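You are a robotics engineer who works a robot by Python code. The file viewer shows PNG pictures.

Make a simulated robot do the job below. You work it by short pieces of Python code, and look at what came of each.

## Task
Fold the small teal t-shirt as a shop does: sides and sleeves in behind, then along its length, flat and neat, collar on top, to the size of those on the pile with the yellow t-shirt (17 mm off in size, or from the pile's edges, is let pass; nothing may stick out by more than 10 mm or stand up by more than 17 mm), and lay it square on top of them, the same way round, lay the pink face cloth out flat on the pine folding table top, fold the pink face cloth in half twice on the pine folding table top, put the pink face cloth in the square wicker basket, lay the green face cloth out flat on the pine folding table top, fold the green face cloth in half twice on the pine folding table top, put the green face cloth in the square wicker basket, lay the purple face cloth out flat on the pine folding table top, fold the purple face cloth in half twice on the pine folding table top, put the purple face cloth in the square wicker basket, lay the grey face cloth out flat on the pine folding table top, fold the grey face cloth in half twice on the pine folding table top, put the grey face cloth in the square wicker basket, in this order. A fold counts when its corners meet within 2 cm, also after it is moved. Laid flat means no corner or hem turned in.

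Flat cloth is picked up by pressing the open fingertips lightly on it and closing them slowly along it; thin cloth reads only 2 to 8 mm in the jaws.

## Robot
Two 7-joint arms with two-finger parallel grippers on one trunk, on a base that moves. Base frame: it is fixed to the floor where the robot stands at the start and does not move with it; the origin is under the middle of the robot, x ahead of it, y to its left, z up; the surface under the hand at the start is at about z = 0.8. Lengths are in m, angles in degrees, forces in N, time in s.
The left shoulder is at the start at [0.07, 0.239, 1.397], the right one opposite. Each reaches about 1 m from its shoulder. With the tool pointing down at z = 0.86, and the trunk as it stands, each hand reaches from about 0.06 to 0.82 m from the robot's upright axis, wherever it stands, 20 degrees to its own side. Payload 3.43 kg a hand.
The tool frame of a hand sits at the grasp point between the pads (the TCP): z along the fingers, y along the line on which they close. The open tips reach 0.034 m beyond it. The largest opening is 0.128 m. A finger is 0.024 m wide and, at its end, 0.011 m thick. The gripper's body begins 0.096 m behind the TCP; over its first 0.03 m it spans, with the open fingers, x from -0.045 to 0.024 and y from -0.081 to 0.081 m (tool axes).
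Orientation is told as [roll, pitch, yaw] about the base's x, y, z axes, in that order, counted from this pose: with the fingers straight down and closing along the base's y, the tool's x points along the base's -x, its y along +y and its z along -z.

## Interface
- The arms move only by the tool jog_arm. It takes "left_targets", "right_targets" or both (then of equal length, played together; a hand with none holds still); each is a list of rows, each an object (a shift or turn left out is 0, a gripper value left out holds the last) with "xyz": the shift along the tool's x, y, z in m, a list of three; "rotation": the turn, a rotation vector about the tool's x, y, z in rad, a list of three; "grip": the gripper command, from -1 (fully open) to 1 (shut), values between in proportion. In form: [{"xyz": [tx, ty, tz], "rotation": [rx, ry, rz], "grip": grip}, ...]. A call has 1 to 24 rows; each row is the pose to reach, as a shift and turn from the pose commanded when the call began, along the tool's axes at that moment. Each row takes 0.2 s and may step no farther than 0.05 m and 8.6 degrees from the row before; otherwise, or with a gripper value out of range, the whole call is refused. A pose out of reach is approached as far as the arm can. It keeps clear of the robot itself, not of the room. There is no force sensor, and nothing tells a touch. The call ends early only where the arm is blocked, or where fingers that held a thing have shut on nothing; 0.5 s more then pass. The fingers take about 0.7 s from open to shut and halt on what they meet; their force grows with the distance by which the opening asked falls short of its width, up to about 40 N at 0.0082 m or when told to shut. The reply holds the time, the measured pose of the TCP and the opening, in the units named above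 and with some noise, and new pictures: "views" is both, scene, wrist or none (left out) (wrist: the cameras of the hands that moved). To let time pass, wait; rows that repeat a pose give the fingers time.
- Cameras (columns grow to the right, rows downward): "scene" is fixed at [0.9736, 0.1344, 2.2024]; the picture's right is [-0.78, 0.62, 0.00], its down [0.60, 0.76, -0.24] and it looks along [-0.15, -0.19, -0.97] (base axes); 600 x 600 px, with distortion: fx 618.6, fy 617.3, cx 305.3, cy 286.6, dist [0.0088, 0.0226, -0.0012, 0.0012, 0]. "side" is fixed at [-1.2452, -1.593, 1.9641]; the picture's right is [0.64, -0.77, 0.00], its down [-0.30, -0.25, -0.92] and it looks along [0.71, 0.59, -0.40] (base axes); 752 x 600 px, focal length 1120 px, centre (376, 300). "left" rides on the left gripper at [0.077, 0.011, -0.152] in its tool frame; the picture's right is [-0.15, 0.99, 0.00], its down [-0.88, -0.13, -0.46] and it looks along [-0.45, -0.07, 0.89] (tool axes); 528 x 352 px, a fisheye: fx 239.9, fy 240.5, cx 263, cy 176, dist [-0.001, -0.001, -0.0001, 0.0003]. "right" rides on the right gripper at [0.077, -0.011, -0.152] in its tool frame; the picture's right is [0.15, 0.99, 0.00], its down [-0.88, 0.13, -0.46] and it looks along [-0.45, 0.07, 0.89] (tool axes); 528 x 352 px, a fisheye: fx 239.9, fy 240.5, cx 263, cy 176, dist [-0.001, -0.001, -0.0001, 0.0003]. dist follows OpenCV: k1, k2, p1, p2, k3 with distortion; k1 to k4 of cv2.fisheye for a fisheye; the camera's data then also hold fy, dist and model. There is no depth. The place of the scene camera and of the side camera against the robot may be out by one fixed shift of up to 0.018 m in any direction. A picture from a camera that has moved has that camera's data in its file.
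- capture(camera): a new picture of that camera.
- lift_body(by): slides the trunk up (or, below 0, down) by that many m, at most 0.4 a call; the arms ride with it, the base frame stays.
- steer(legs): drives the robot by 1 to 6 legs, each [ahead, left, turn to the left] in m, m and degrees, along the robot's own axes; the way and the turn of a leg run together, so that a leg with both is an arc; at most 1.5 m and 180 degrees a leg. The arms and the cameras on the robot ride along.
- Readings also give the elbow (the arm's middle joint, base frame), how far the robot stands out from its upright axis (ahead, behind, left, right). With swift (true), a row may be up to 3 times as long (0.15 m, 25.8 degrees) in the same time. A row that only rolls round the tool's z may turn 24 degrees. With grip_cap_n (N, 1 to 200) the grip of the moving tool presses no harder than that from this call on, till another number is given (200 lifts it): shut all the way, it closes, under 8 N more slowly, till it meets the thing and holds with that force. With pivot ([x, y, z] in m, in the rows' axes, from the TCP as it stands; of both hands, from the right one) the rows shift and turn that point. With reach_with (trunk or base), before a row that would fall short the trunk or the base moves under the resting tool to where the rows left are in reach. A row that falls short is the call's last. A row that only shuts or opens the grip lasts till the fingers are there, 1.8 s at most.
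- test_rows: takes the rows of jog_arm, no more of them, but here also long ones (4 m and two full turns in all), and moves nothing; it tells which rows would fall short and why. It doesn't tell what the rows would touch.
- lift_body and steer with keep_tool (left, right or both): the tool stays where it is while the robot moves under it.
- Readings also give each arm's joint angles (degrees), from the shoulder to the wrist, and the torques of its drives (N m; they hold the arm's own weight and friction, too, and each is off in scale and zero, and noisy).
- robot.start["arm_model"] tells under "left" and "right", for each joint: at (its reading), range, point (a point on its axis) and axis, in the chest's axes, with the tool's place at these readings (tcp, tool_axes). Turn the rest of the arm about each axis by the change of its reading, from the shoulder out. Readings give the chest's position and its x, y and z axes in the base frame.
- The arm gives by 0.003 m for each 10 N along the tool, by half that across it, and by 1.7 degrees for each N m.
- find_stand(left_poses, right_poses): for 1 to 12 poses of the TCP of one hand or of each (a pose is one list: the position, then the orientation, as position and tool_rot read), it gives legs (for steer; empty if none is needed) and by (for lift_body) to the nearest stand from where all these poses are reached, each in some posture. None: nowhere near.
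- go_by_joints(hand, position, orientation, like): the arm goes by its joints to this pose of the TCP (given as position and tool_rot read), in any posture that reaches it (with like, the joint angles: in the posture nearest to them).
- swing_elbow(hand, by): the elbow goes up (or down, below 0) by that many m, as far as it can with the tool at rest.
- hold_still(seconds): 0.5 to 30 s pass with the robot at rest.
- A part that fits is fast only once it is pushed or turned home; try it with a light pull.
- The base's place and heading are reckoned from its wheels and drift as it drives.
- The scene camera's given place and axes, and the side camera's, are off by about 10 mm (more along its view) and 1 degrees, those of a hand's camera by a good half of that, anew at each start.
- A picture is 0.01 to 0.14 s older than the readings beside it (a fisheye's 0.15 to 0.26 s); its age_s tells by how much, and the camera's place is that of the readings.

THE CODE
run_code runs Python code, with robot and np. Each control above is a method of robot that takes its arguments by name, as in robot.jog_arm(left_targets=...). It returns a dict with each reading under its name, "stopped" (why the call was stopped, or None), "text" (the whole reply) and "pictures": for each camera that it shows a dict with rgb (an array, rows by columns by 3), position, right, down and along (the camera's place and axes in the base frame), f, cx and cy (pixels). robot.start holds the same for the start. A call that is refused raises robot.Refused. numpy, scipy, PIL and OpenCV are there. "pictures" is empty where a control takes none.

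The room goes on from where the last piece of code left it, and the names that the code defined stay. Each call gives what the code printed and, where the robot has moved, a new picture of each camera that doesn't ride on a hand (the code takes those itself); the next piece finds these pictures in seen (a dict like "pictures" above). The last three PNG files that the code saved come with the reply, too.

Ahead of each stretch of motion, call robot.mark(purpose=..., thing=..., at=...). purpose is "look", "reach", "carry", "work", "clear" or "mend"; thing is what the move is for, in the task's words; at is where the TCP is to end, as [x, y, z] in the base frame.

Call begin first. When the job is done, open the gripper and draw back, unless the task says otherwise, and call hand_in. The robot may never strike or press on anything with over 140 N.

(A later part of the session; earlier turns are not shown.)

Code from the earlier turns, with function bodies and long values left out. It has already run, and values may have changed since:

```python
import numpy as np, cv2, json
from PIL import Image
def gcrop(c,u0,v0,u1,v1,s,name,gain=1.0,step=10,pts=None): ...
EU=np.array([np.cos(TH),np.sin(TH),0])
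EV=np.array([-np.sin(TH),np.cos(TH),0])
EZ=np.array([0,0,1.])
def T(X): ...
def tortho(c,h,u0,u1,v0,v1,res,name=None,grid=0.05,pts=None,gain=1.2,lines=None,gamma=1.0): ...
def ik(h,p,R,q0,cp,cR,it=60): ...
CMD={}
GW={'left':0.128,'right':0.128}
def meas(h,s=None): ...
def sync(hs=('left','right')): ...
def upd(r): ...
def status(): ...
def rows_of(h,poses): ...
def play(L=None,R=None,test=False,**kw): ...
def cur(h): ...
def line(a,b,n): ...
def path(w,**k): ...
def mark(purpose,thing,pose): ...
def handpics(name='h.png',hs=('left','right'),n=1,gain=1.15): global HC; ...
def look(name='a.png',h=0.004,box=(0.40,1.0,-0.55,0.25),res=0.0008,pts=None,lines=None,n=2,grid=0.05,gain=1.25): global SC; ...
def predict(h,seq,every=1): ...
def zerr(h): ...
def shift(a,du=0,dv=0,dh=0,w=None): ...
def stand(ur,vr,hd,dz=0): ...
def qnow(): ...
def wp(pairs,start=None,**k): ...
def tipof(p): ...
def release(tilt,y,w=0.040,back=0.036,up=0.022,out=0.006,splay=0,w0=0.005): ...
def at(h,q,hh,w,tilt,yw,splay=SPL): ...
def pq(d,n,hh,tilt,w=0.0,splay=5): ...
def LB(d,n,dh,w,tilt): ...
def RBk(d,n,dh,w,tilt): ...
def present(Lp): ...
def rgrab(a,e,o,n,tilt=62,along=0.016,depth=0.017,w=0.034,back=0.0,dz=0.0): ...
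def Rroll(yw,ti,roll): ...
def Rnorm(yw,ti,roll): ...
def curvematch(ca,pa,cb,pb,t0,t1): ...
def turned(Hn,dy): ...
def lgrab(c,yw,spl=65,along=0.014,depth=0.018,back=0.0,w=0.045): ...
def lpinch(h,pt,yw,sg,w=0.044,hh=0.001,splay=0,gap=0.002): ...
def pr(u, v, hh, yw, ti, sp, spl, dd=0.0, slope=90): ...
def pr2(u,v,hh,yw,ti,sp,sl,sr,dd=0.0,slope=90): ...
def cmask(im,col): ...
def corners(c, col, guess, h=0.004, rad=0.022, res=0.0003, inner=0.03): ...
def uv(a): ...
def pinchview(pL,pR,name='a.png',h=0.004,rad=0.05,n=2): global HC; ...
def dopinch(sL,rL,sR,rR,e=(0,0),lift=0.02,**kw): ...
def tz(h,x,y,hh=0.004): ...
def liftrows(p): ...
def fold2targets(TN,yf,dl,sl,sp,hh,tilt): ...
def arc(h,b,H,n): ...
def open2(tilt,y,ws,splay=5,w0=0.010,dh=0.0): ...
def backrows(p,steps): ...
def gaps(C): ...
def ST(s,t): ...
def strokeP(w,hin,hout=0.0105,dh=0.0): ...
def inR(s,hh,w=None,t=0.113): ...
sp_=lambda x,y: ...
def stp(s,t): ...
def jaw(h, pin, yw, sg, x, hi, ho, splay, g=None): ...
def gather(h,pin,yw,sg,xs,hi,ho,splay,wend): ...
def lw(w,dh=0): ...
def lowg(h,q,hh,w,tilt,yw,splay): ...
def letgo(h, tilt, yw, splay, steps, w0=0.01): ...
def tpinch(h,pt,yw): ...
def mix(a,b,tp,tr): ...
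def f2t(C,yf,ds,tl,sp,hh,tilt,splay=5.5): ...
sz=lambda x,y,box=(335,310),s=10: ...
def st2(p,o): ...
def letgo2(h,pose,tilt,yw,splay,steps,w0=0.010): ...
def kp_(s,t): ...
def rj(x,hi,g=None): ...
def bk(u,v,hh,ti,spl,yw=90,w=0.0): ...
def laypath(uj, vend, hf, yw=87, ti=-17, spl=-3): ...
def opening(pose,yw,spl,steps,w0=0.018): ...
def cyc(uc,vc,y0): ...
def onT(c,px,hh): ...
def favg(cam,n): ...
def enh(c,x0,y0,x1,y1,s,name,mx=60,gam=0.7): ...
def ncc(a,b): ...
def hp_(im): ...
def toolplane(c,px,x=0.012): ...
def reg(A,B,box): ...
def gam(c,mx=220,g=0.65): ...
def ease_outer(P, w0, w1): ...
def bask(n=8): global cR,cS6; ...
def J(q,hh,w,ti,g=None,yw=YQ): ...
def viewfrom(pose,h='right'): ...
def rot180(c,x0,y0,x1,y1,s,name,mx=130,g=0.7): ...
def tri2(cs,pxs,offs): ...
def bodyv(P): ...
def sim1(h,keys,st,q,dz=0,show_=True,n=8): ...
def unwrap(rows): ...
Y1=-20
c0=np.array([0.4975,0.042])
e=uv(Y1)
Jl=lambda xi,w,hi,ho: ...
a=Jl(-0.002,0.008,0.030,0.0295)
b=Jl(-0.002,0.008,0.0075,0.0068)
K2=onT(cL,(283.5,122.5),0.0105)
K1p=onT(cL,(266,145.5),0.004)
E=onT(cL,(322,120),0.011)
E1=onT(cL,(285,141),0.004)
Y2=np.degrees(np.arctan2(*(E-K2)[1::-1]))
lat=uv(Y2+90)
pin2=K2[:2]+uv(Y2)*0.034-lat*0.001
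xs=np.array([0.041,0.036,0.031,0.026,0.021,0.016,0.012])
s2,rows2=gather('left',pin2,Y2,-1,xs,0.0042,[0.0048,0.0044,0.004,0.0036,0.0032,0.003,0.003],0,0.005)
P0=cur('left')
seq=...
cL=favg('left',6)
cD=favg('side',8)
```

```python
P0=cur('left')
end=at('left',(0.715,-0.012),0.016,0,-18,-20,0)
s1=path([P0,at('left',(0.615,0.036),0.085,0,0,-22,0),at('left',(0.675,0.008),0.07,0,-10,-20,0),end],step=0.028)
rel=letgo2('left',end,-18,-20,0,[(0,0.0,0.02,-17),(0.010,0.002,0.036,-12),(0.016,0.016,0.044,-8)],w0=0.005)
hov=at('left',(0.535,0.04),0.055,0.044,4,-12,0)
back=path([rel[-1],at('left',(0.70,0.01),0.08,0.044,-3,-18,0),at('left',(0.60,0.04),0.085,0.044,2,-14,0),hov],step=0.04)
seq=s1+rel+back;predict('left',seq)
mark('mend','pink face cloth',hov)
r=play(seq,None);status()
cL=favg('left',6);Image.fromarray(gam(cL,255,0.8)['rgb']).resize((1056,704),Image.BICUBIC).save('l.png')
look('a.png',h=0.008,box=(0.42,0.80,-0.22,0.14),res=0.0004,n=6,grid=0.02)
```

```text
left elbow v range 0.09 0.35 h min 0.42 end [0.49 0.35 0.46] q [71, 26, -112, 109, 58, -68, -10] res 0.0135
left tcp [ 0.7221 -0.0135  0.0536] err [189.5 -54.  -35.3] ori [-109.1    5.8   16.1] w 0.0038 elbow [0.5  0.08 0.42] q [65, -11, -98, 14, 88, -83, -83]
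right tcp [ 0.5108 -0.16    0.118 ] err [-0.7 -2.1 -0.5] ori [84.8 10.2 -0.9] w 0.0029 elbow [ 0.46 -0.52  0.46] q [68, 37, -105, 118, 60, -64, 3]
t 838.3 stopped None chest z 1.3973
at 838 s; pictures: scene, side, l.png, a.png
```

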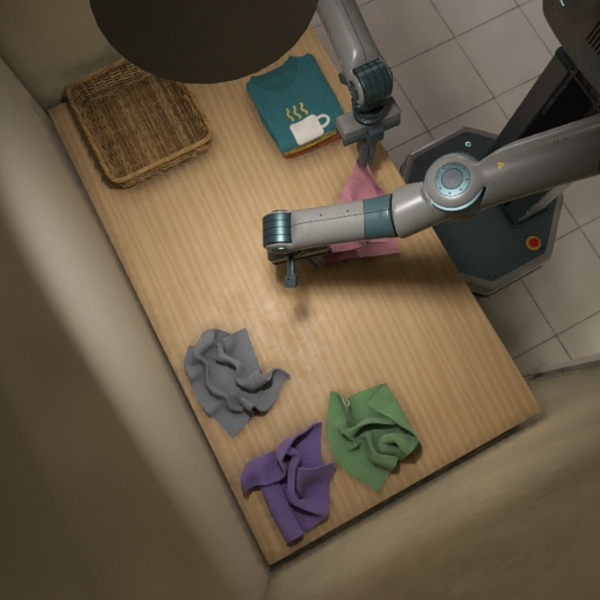

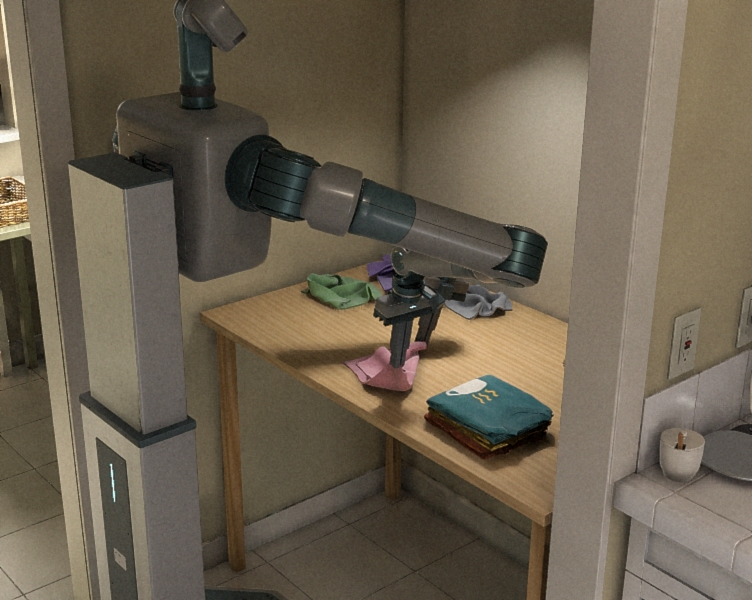

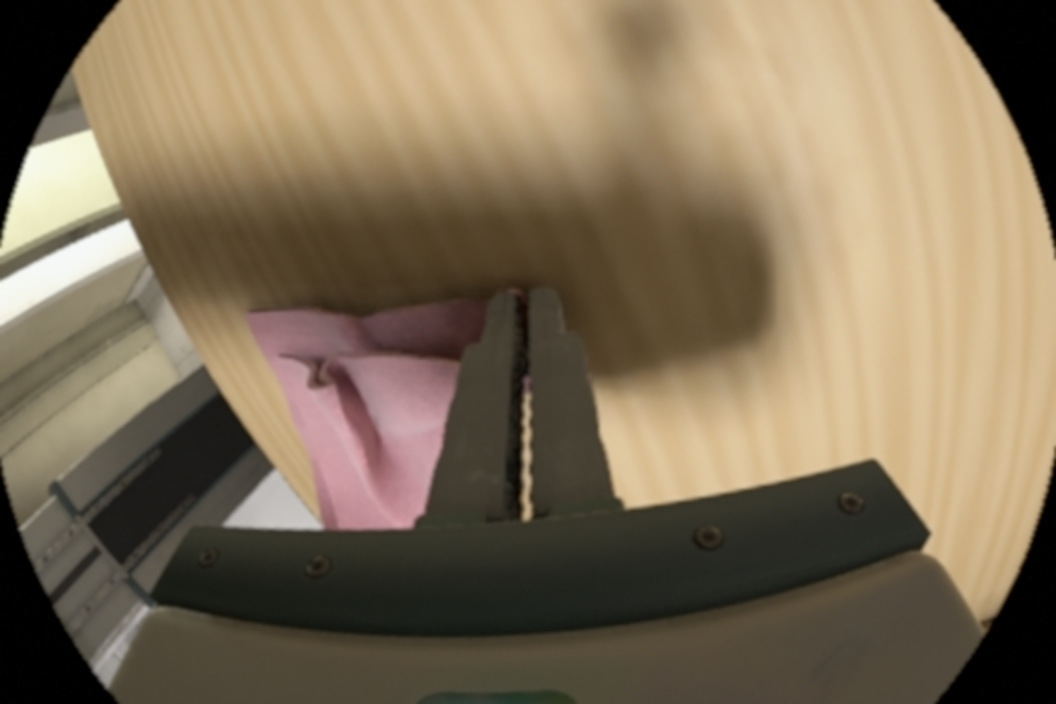

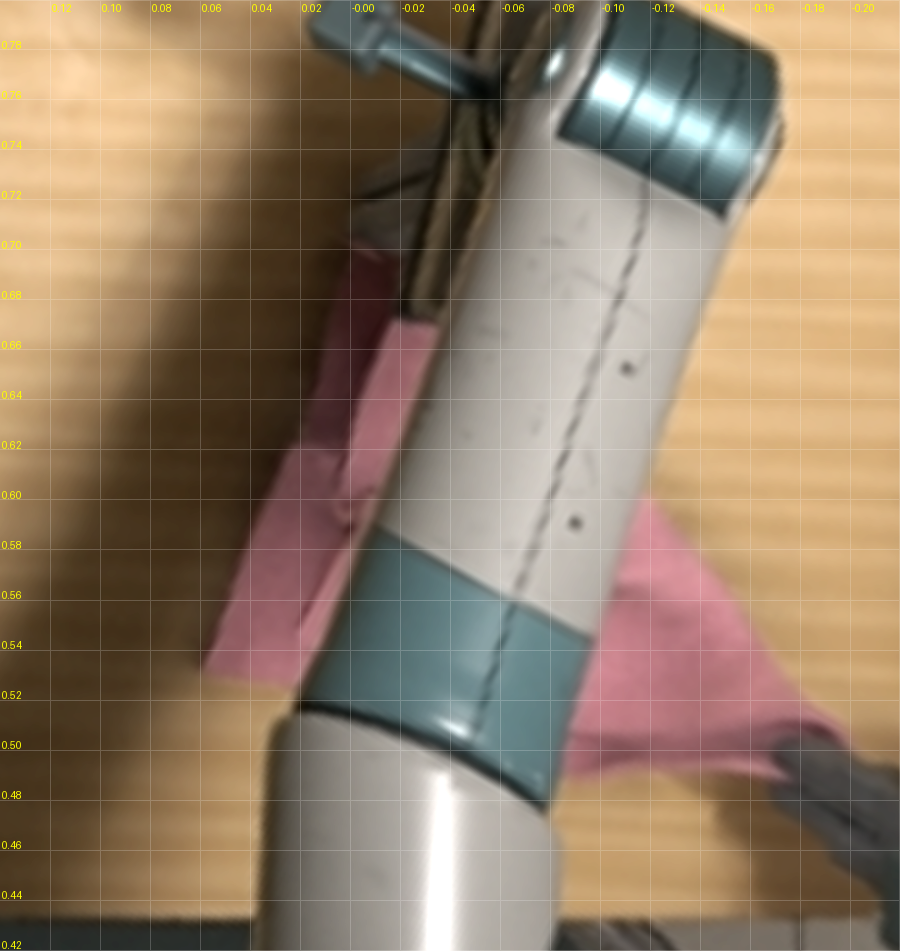

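```python
print(r['text'][:900])
def play(L=None,R=None,test=False,**kw):
    seq={h:s for h,s in(('left',L),('right',R)) if s}
    n=max(len(s) for s in seq.values())
    seq={h:list(s)+[s[-1]]*(n-len(s)) for h,s in seq.items()}
    if test:
        idx=np.unique(np.linspace(0,n-1,min(n,24)).round().astype(int))
        r=robot.test_rows(**{h+'_targets':unwrap(rows_of(h,[s[i] for i in idx])) for h,s in seq.items()});print('test',n,'rows:',r['text']);return r
    k=-(-n//24);b=np.linspace(0,n,k+1).round().astype(int)
    for i,j in zip(b[:-1],b[1:]):
        r=robot.jog_arm(**{h+'_targets':unwrap(rows_of(h,s[i:j])) for h,s in seq.items()},views='none',**kw);upd(r)
        off=max(np.linalg.norm(meas(h)[0]-s[j-1][0]) for h,s in seq.items())
        if r['stopped'] or off>0.012:
            print('STOPPED/SHORT',round(off,4),r['text'][:500]);sync(tuple(seq));r['bad']=True;return r
        for h,s in seq.items(): CMD[h]=(s[j-1][0].copy(),s[j-1][1].copy());GW[h]=s[j-1][2]
    r['bad']=False
    return r
sync(('left',));GW['left']=0.0;print(tipof(cur('left')))
```

```text
time_s: 838.3
left_position: [0.7065, -0.1428, 0.8516]
left_tool_rot: [-17.1, 0.1, -120.0]
left_width: 0.0038
left_joint angles: [65.3, -11.2, -98.0, 14.5, 88.4, -82.6, -82.9]
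left_joint torques: [38.95, -6.73, 2.04, -1.95, 0.25, -0.61, 0.11]
left_elbow: [0.499, -0.015, 1.22]
left hand out of reach, approached as far as the arm can: row 8 (row 8: the arm is stretched; short by 0.009 m and 1.0 degrees)
right_position: [0.4728, -0.2501, 0.916]
right_tool_rot: [0.0, -10.2, 74.8]
right_width: 0.0029
right_joint angles: [68.3, 36.7, -105.0, 117.5, 59.7, -64.5, 3.3]
right_joint torques: [21.22, 3.1, 7.84, 4.75, -0.12, 0.29, 0.15]
right_elbow: [0.361, -0.595, 1.256]
left joints allow a turn about the tool's z of: [90.0, -260.0]
trunk travel left (down, up): [-0.877, 0.063]
robot x, y, heading: [0.0395, -0.0656, -9.2]
stands out: [0.8, 0.3, 0.31, 0.55]
chest position: [0.0466, -0.0676, 1.3973]
c
[ 0.71276772 -0.01004073  0.02110309]
at 838 s; pictures: none, as the robot has not moved
```

```python
rel=[at('left',(0.711,-0.010),0.019,0.018,-13,-20,0),at('left',(0.712,-0.010),0.019,0.036,-7,-20,0),at('left',(0.712,-0.008),0.036,0.044,-3,-20,0)]
hov=at('left',(0.54,0.045),0.055,0.044,4,-12,0)
back=path([rel[-1],at('left',(0.70,0.005),0.085,0.044,0,-18,0),at('left',(0.60,0.04),0.09,0.044,2,-14,0),hov],step=0.04)
seq=rel+back;predict('left',seq)
mark('mend','pink face cloth',hov)
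r=play(seq,None);status()
cL=favg('left',6);Image.fromarray(gam(cL,255,0.8)['rgb']).resize((1056,704),Image.BICUBIC).save('l.png')
look('a.png',h=0.008,box=(0.42,0.80,-0.22,0.14),res=0.0004,n=6,grid=0.02)
```

```text
left elbow v range 0.14 0.36 h min 0.42 end [0.48 0.36 0.44] q [68, 28, -107, 109, 57, -71, -13] res 0.0001
left tcp [0.5342 0.0472 0.0904] err [-3.5  1.7  1.5] ori [-102.    -0.9   -3.9] w 0.0438 elbow [0.48 0.37 0.44] q [68, 28, -106, 110, 57, -72, -12]
right tcp [ 0.5108 -0.1593  0.1182] err [-0.7 -1.5 -0.3] ori [84.8 10.1 -0.9] w 0.0029 elbow [ 0.46 -0.52  0.46] q [68, 37, -105, 118, 60, -64, 3]
t 841.0 stopped None chest z 1.3962
at 841 s; pictures: scene, side, l.png, a.png
```

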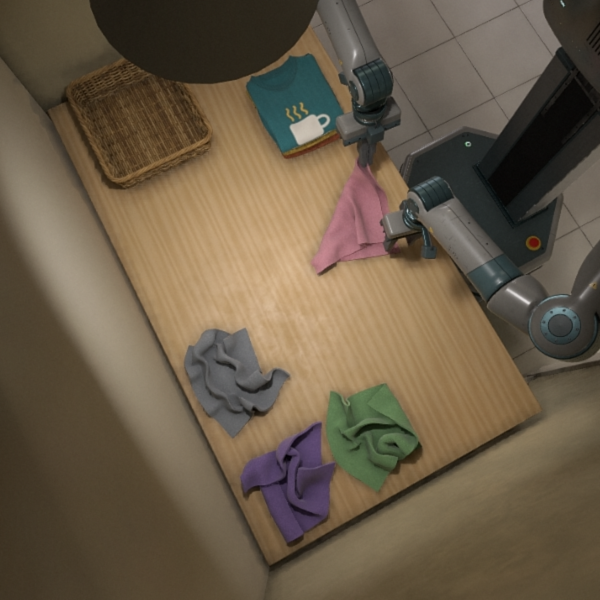

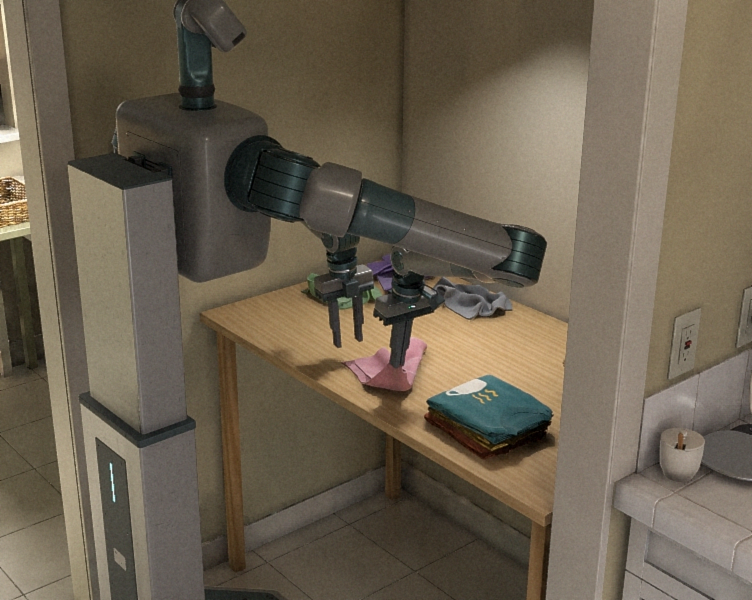

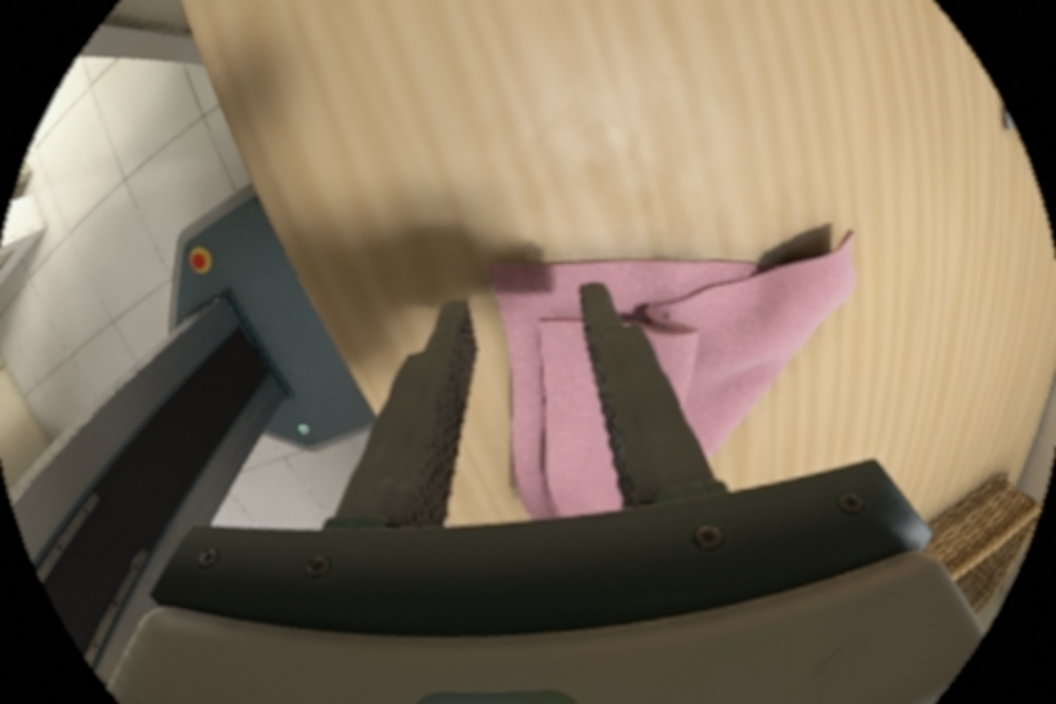

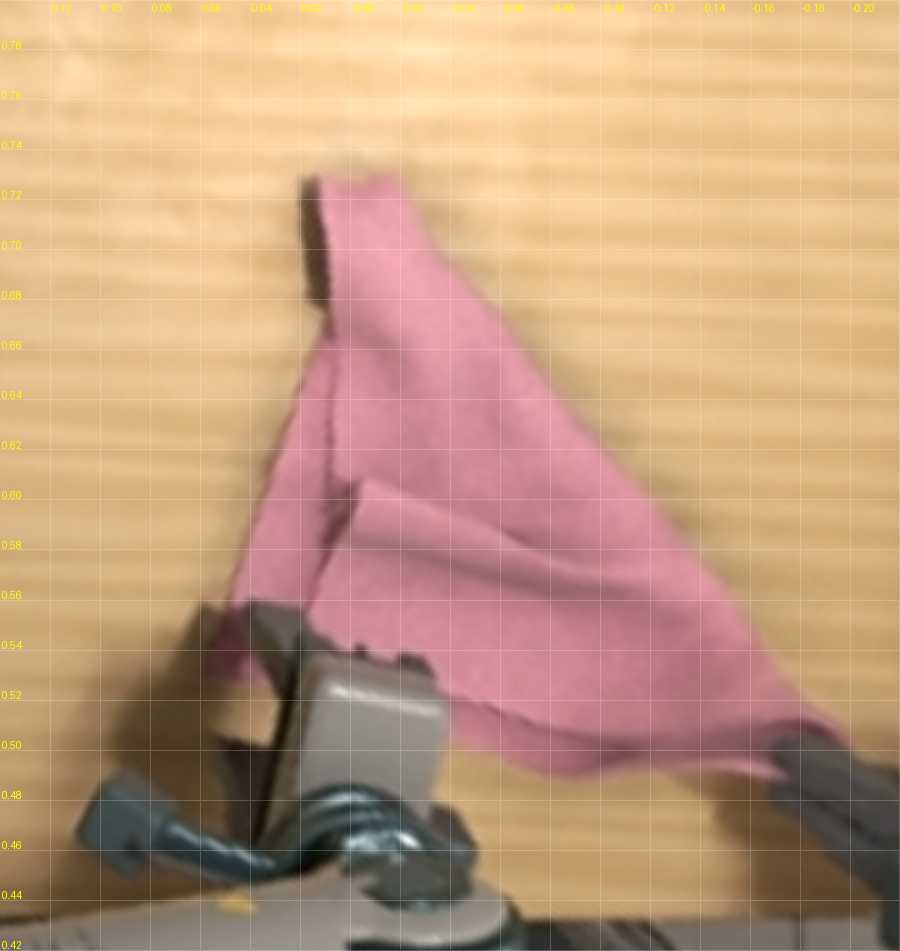

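```python
p,R=meas('left');CMD['left']=(p+EU*0.0005-EV*0.0011-EZ*0.0003,R)
def cyc2(un,vc,y0):
    # un: near edge's u, vc: centre v
    a=uv(y0);l=uv(y0+90);c=np.array([un+0.131,vc]);P=lambda x,y:c+a*x+l*y
    jawp=P(-0.131,0.09);ps=y0+5
    return [('hang',pr2(*P(0.115,0),0.29,y0,16,0.229,4,4)),
       ('lay',pr2(*P(-0.112,0),0.016,y0,30,0.229,0,0)),
       ('off',pr2(*P(-0.148,0),0.05,y0,26,0.241,0,0)),
       ('f1s',pr2(*P(0.115,0),0.002,y0,-6,0.235,0,0)),
       ('f1e',pr2(*P(-0.112,0),0.014,y0,28,0.235,0,0)),
       ('f2s',(at('left',P(-0.11,-0.11),0.003,0,6,y0+90,5.5),at('right',P(-0.021,-0.11),0.003,0,6,y0+90,5.5))),
       ('f2e',(at('left',P(-0.11,0.11),0.02,0,-18,y0+90,5.5),at('right',P(-0.021,0.11),0.02,0,-18,y0+90,5.5))),
       ('f2o',(at('left',P(-0.11,0.14),0.05,0,-10,y0+90,5.5),at('right',P(-0.021,0.14),0.05,0,-10,y0+90,5.5)))]
def summ(K,st,q0):
    cp,cR_=stand(*st);q=dict(q0);prev=None;o={'left':[],'right':[]};res=0;q6=0;q4=999
    for nm,ps in K:
        for h,i in(('left',0),('right',1)):
            if ps[i] is None: continue
            for p,R,w in ([ps[i]] if prev is None or prev[i] is None else line(prev[i],ps[i],6)):
                q[h],e,el=ik(h,p,R,q[h],cp,cR_);o[h].append((T(el)[1],nm));res=max(res,e);q6=max(q6,abs(q[h][5]));q4=min(q4,q[h][3])
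        prev=ps
    return 'Lel %.2f %s Rel %.2f %s res %.3f q6 %d q4 %d'%(*max(o['left']),*min(o['right']),res,q6,q4)
for st in [(0.052,-0.054,0.85),(0.09,-0.06,0),(0.12,-0.06,0),(0.09,-0.06,8)]:
    for un,vc,y0 in [(0.465,-0.05,0),(0.465,-0.08,0),(0.48,-0.07,-8)]:
        print(st,un,vc,y0,summ(cyc2(un,vc,y0),st,qnow()))
```

```text
(0.052, -0.054, 0.85) 0.465 -0.05 0 Lel 0.44 f2o Rel -0.50 lay res 0.000 q6 100 q4 50
(0.052, -0.054, 0.85) 0.465 -0.08 0 Lel 0.42 f2o Rel -0.53 lay res 0.000 q6 99 q4 51
(0.052, -0.054, 0.85) 0.48 -0.07 -8 Lel 0.43 f2o Rel -0.52 lay res 0.000 q6 99 q4 37
(0.09, -0.06, 0) 0.465 -0.05 0 Lel 0.45 f2o Rel -0.51 lay res 0.000 q6 104 q4 57
(0.09, -0.06, 0) 0.465 -0.08 0 Lel 0.42 f2o Rel -0.53 lay res 0.000 q6 104 q4 64
(0.09, -0.06, 0) 0.48 -0.07 -8 Lel 0.44 f2o Rel -0.53 hang res 0.000 q6 103 q4 52
(0.12, -0.06, 0) 0.465 -0.05 0 Lel 0.45 f2o Rel -0.51 lay res 0.000 q6 107 q4 64
(0.12, -0.06, 0) 0.465 -0.08 0 Lel 0.43 f2o Rel -0.54 lay res 0.000 q6 106 q4 70
(0.12, -0.06, 0) 0.48 -0.07 -8 Lel 0.44 f2o Rel -0.53 hang res 0.000 q6 105 q4 60
(0.09, -0.06, 8) 0.465 -0.05 0 Lel 0.43 f2o Rel -0.51 lay res 0.000 q6 103 q4 56
(0.09, -0.06, 8) 0.465 -0.08 0 Lel 0.41 f2o Rel -0.54 lay res 0.000 q6 102 q4 54
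(0.09, -0.06, 8) 0.48 -0.07 -8 Lel 0.42 f2o Rel -0.53 hang res 0.000 q6 102 q4 41
at 841 s; pictures: none, as the robot has not moved
```

```python
K1p=onT(cL,(245,133.5),0.004);Es=onT(cL,(290,130.5),0.004);En=onT(cL,(256,175),0.004);K3p=onT(cL,(270,160),0.010);print(K1p,Es,En,K3p)
ys=np.degrees(np.arctan2(*(Es-K1p)[1::-1]));yn=np.degrees(np.arctan2(*(En-K1p)[1::-1]));print(ys,yn)
Y1=-15
pt=K1p[:2]+uv(Y1-90)*0.010
st,rows,pn=lpinch('left',pt,Y1,-1)
print(pn,(K3p[:2]-pn)@uv(Y1-90))
mark('mend','pink face cloth',rows[-1])
r=dopinch(st,rows,None,None,e=(0.003,0),lift=0.03,grip_cap_n=20);status()
cL=favg('left',6);gcrop(gam(cL,200,0.7),200,90,340,220,7,'l.png',1.0,10)
cD=favg('side',8);gcrop(gam(cD,220,0.8),310,320,440,400,9,'d.png',1.0,5)
```

```text
[0.5238203  0.05669942 0.004     ] [0.56751522 0.04293495 0.004     ] [0.51721168 0.00886756 0.004     ] [0.53773273 0.02240631 0.01      ]
-17.485104994144102 -97.8663795002725
[0.56180099 0.03616976] 0.01952379524751358
w 0.0049 0.0029 None
left tcp [0.5576 0.0395 0.0647] err [-0.3  1.4  0.4] ori [-105.1   -2.    -7.3] w 0.0049 elbow [0.48 0.36 0.43] q [66, 27, -107, 106, 52, -68, -16]
right tcp [ 0.5106 -0.1595  0.1182] err [-0.9 -1.6 -0.3] ori [84.8 10.2 -0.9] w 0.0029 elbow [ 0.46 -0.52  0.46] q [68, 37, -105, 118, 60, -64, 3]
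t 845.3 stopped None chest z 1.3963
at 845 s; pictures: scene, side, l.png, d.png
```

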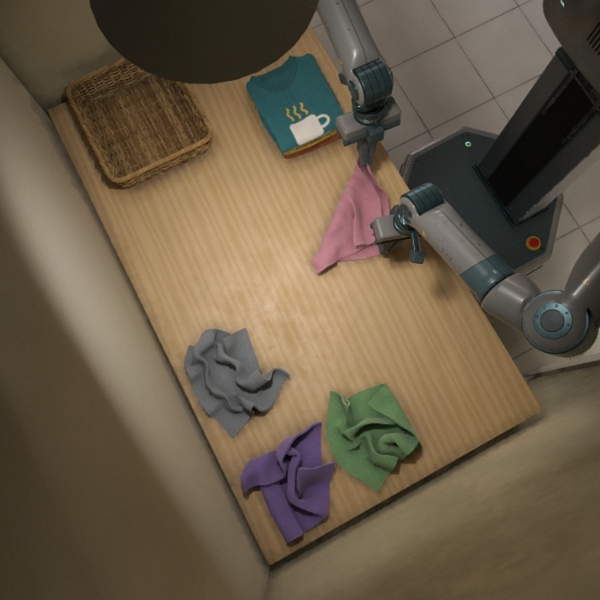

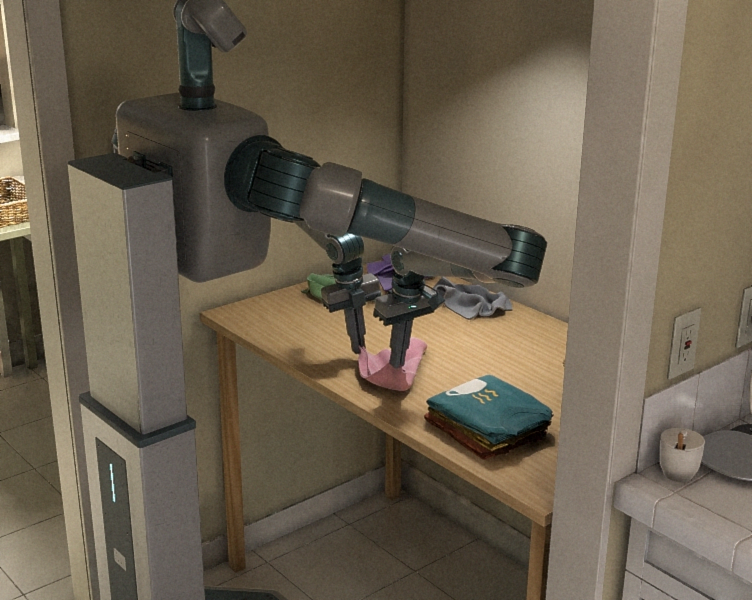

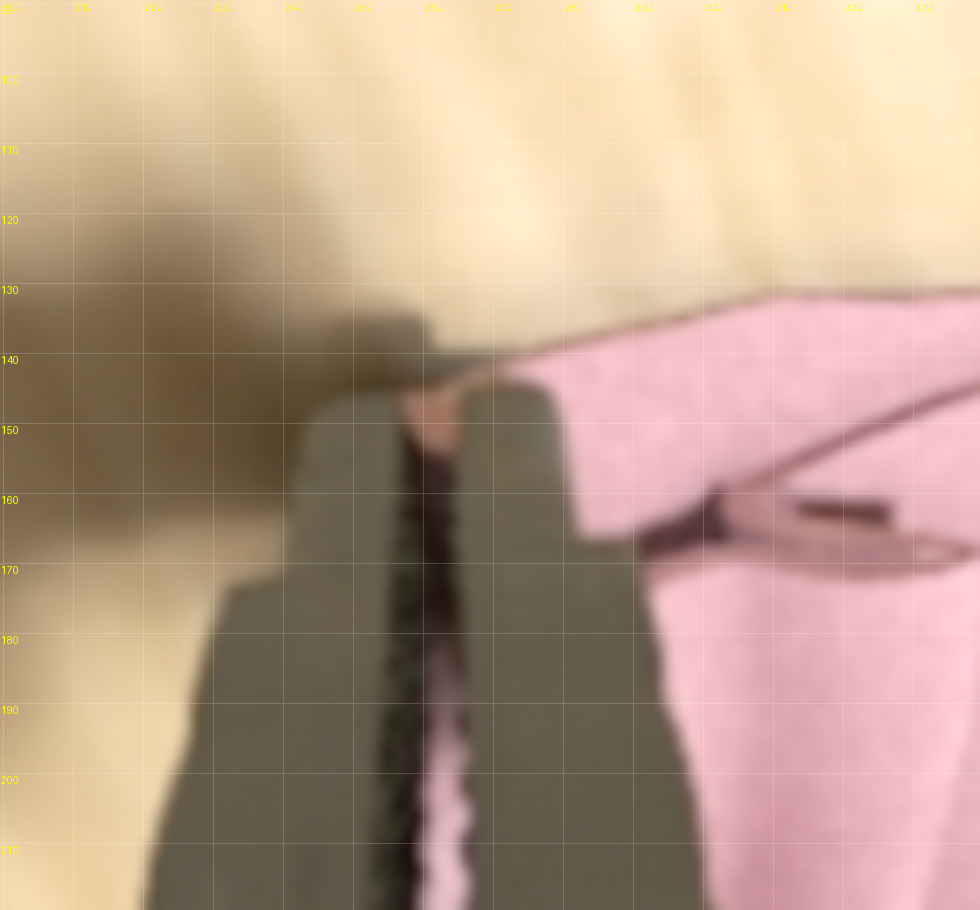

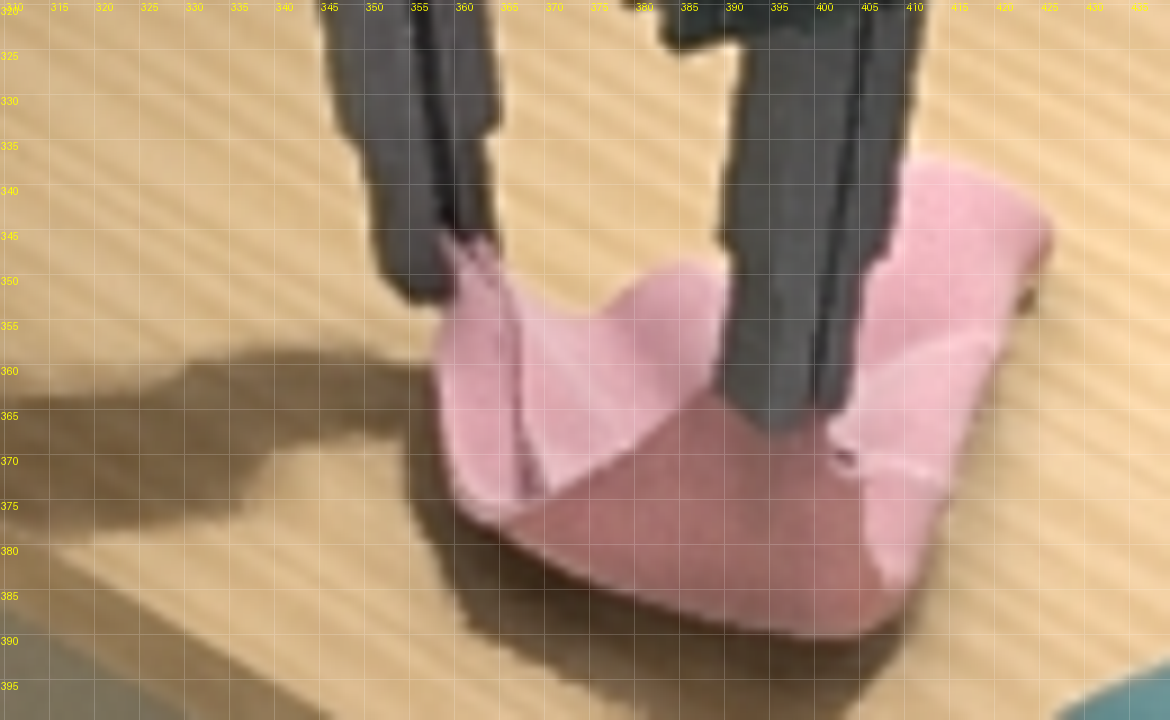

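```python
VC=-0.05
keys=[pr2(0.56,VC-0.005,0.13,-2,0,0.218,2,12,dd=0.02),pr2(0.64,VC,0.24,0,10,0.226,4,14,dd=0.02),pr2(0.70,VC,0.30,0,16,0.228,4,14,dd=0.02)]
Ls,Rs=wp(keys,step=0.035);predict('left',Ls);predict('right',Rs)
mark('mend','pink face cloth',Rs[-1])
r=play(Ls,Rs);status()
cD=favg('side',6);gcrop(gam(cD,220,0.8),340,200,520,400,5,'d.png',1.0,10)
handpics('h.png',n=2)
```

```text
left elbow v range 0.36 0.4 h min 0.44 end [0.5  0.39 0.57] q [87, 33, -93, 106, 72, -78, -16] res 0.0
right elbow v range -0.54 -0.52 h min 0.47 end [ 0.48 -0.53  0.59] q [89, 39, -95, 108, 77, -67, -20] res 0.0
left tcp [0.6901 0.0677 0.3231] err [-0.6  1.4  0.5] ori [-90.   -3.9 -16. ] w 0.0049 elbow [0.49 0.4  0.58] q [87, 33, -93, 107, 72, -78, -15]
right tcp [ 0.6893 -0.1733  0.3416] err [-1.6 -1.1 -0.1] ori [ 89.9  14.  -16.1] w 0.0029 elbow [ 0.48 -0.54  0.6 ] q [90, 40, -96, 110, 77, -66, -18]
t 848.0 stopped None chest z 1.3956
at 853 s; pictures: scene, side, d.png, h.png
```

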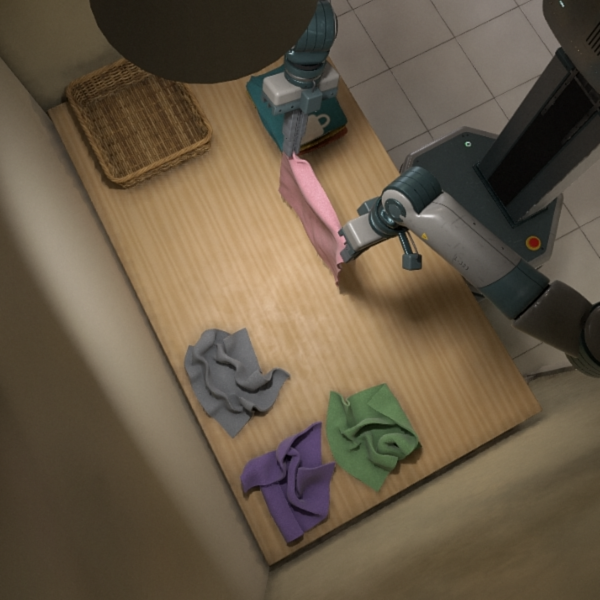

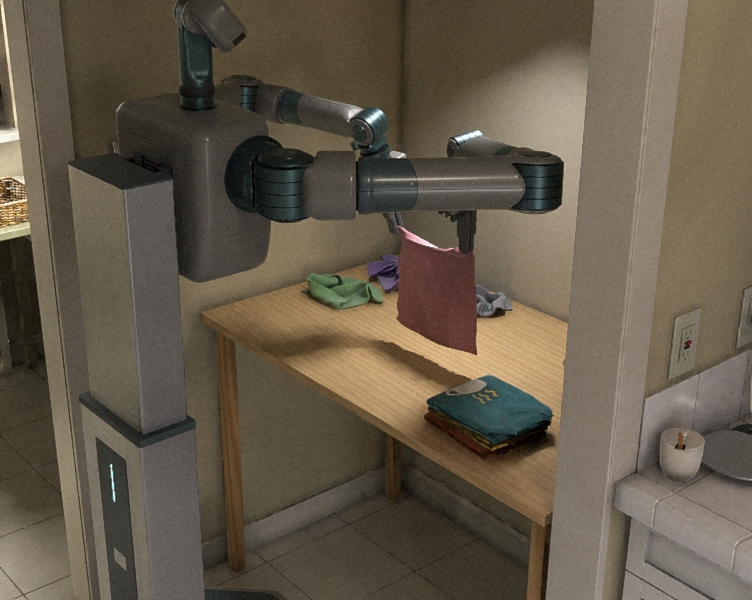

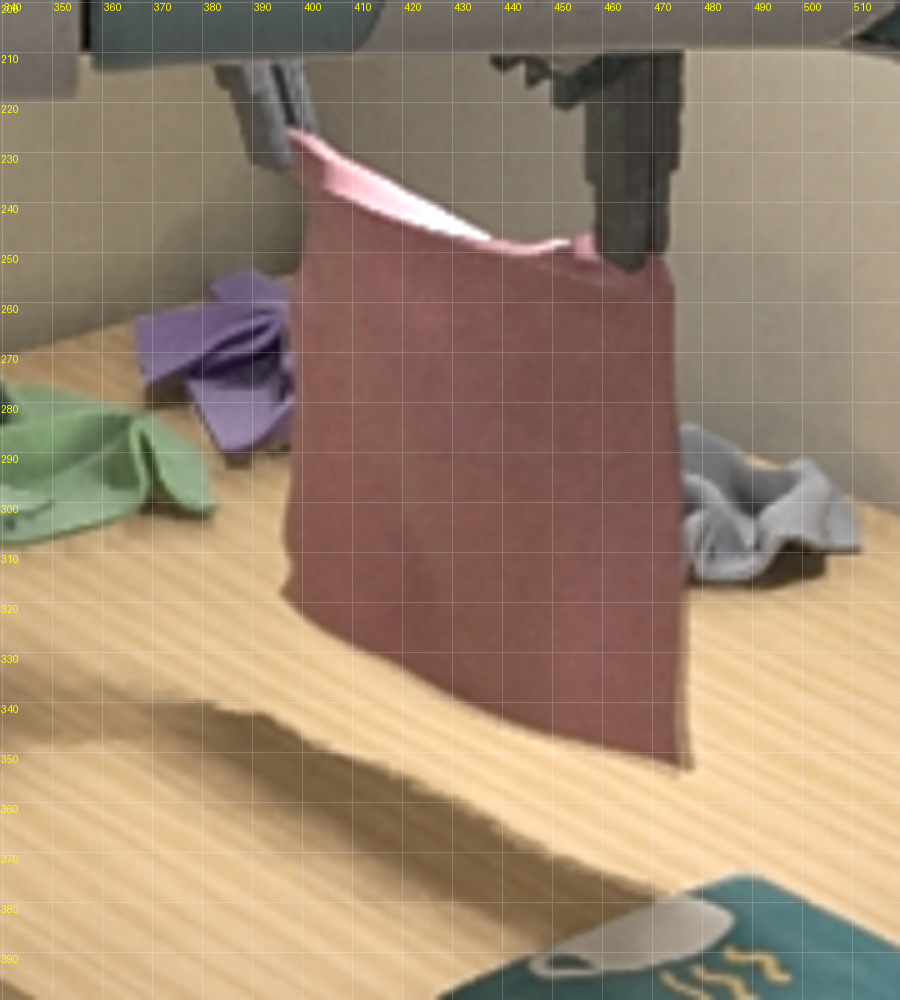

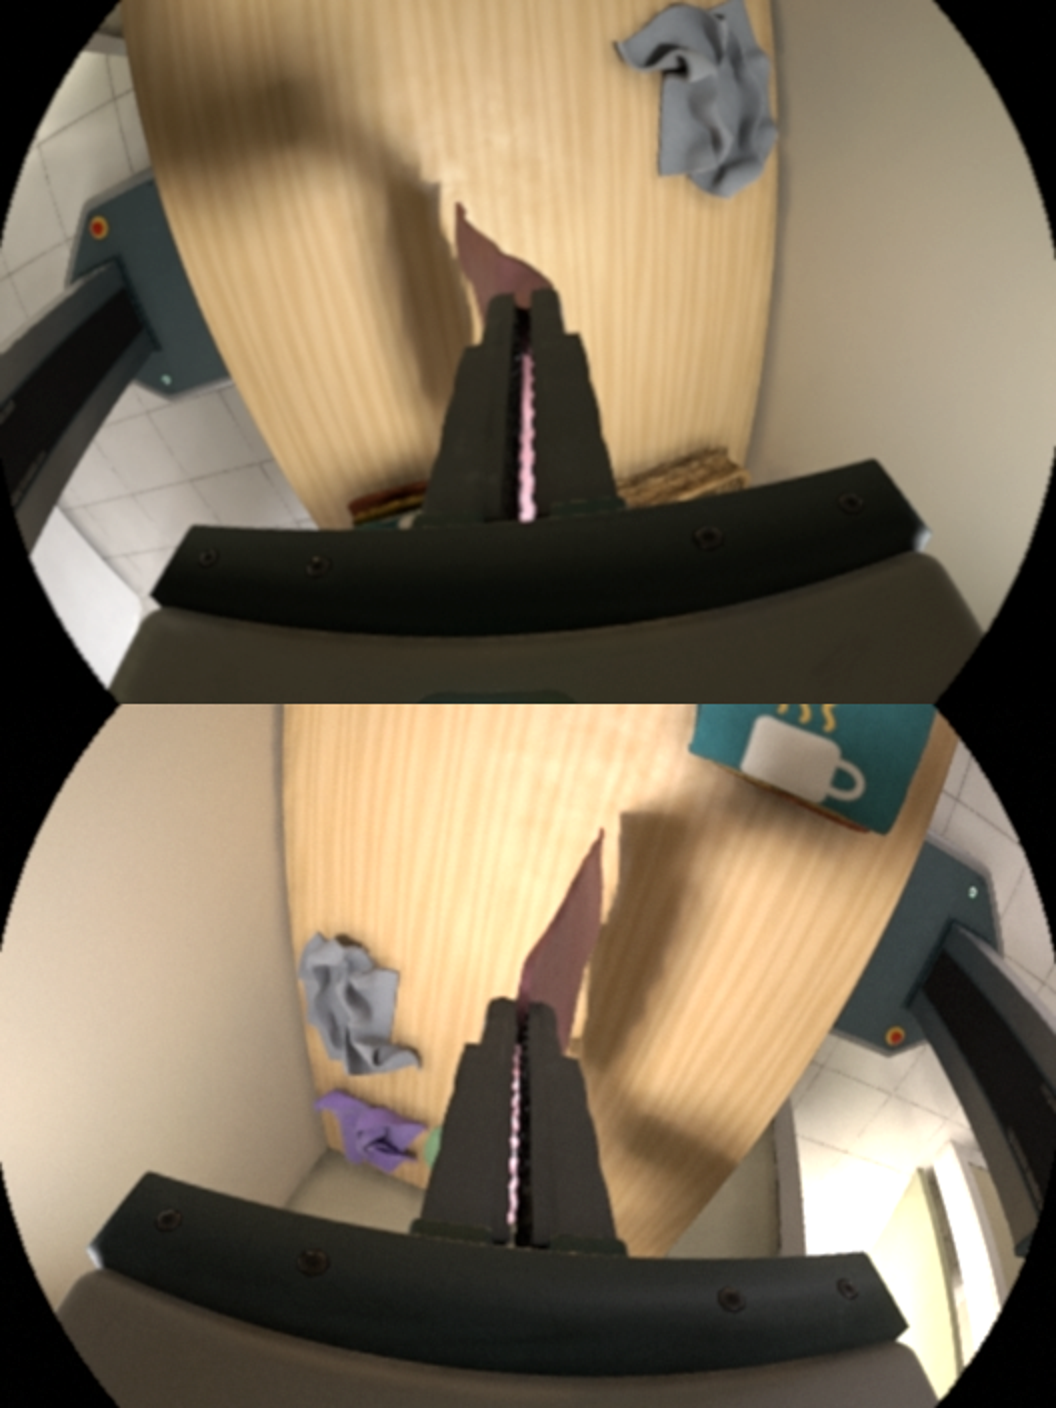

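```python
keys=[pr2(u,VC,hh,0,ti,0.230,sl,sr,dd=0.02,slope=sp) for u,hh,ti,sl,sr,sp in
  [(0.745,0.285,18,4,14,90),(0.735,0.245,20,4,13,85),(0.695,0.198,23,3,12,75),(0.648,0.152,26,3,10,62),(0.598,0.102,28,2,8,48),(0.530,0.038,30,1,5,20),(0.490,0.016,30,0,3,0)]]
Ls,Rs=wp(keys,step=0.028);predict('left',Ls);predict('right',Rs)
mark('mend','pink face cloth',Rs[-1])
r=play(Ls,Rs)
if not r['bad']:
    L2,R2=release(30,0,splay=1.5);mark('mend','pink face cloth',R2[-1]);r=play(L2,R2)
status()
look('a.png',h=0.004,box=(0.42,0.80,-0.24,0.14),res=0.0004,n=6,grid=0.02)
handpics('h.png',n=3)
```

```text
left elbow v range 0.38 0.4 h min 0.35 end [0.42 0.38 0.35] q [52, 31, -112, 121, 10, -84, 18] res 0.0
right elbow v range -0.53 -0.49 h min 0.35 end [ 0.41 -0.49  0.35] q [51, 33, -113, 124, 6, -84, 20] res 0.0
left tcp [0.4614 0.0738 0.0958] err [-0.8  1.9 -0.4] ori [-90.1  -1.5 -30. ] w 0.04 elbow [0.41 0.4  0.37] q [53, 34, -111, 131, 10, -90, 17]
right tcp [ 0.4409 -0.1733  0.0954] err [-1.2 -1.5 -0.8] ori [ 90.    1.3 -30.1] w 0.04 elbow [ 0.41 -0.5   0.36] q [52, 33, -112, 133, 8, -94, 20]
t 859.0 stopped None chest z 1.3968
at 859 s; pictures: scene, side, a.png, h.png
```

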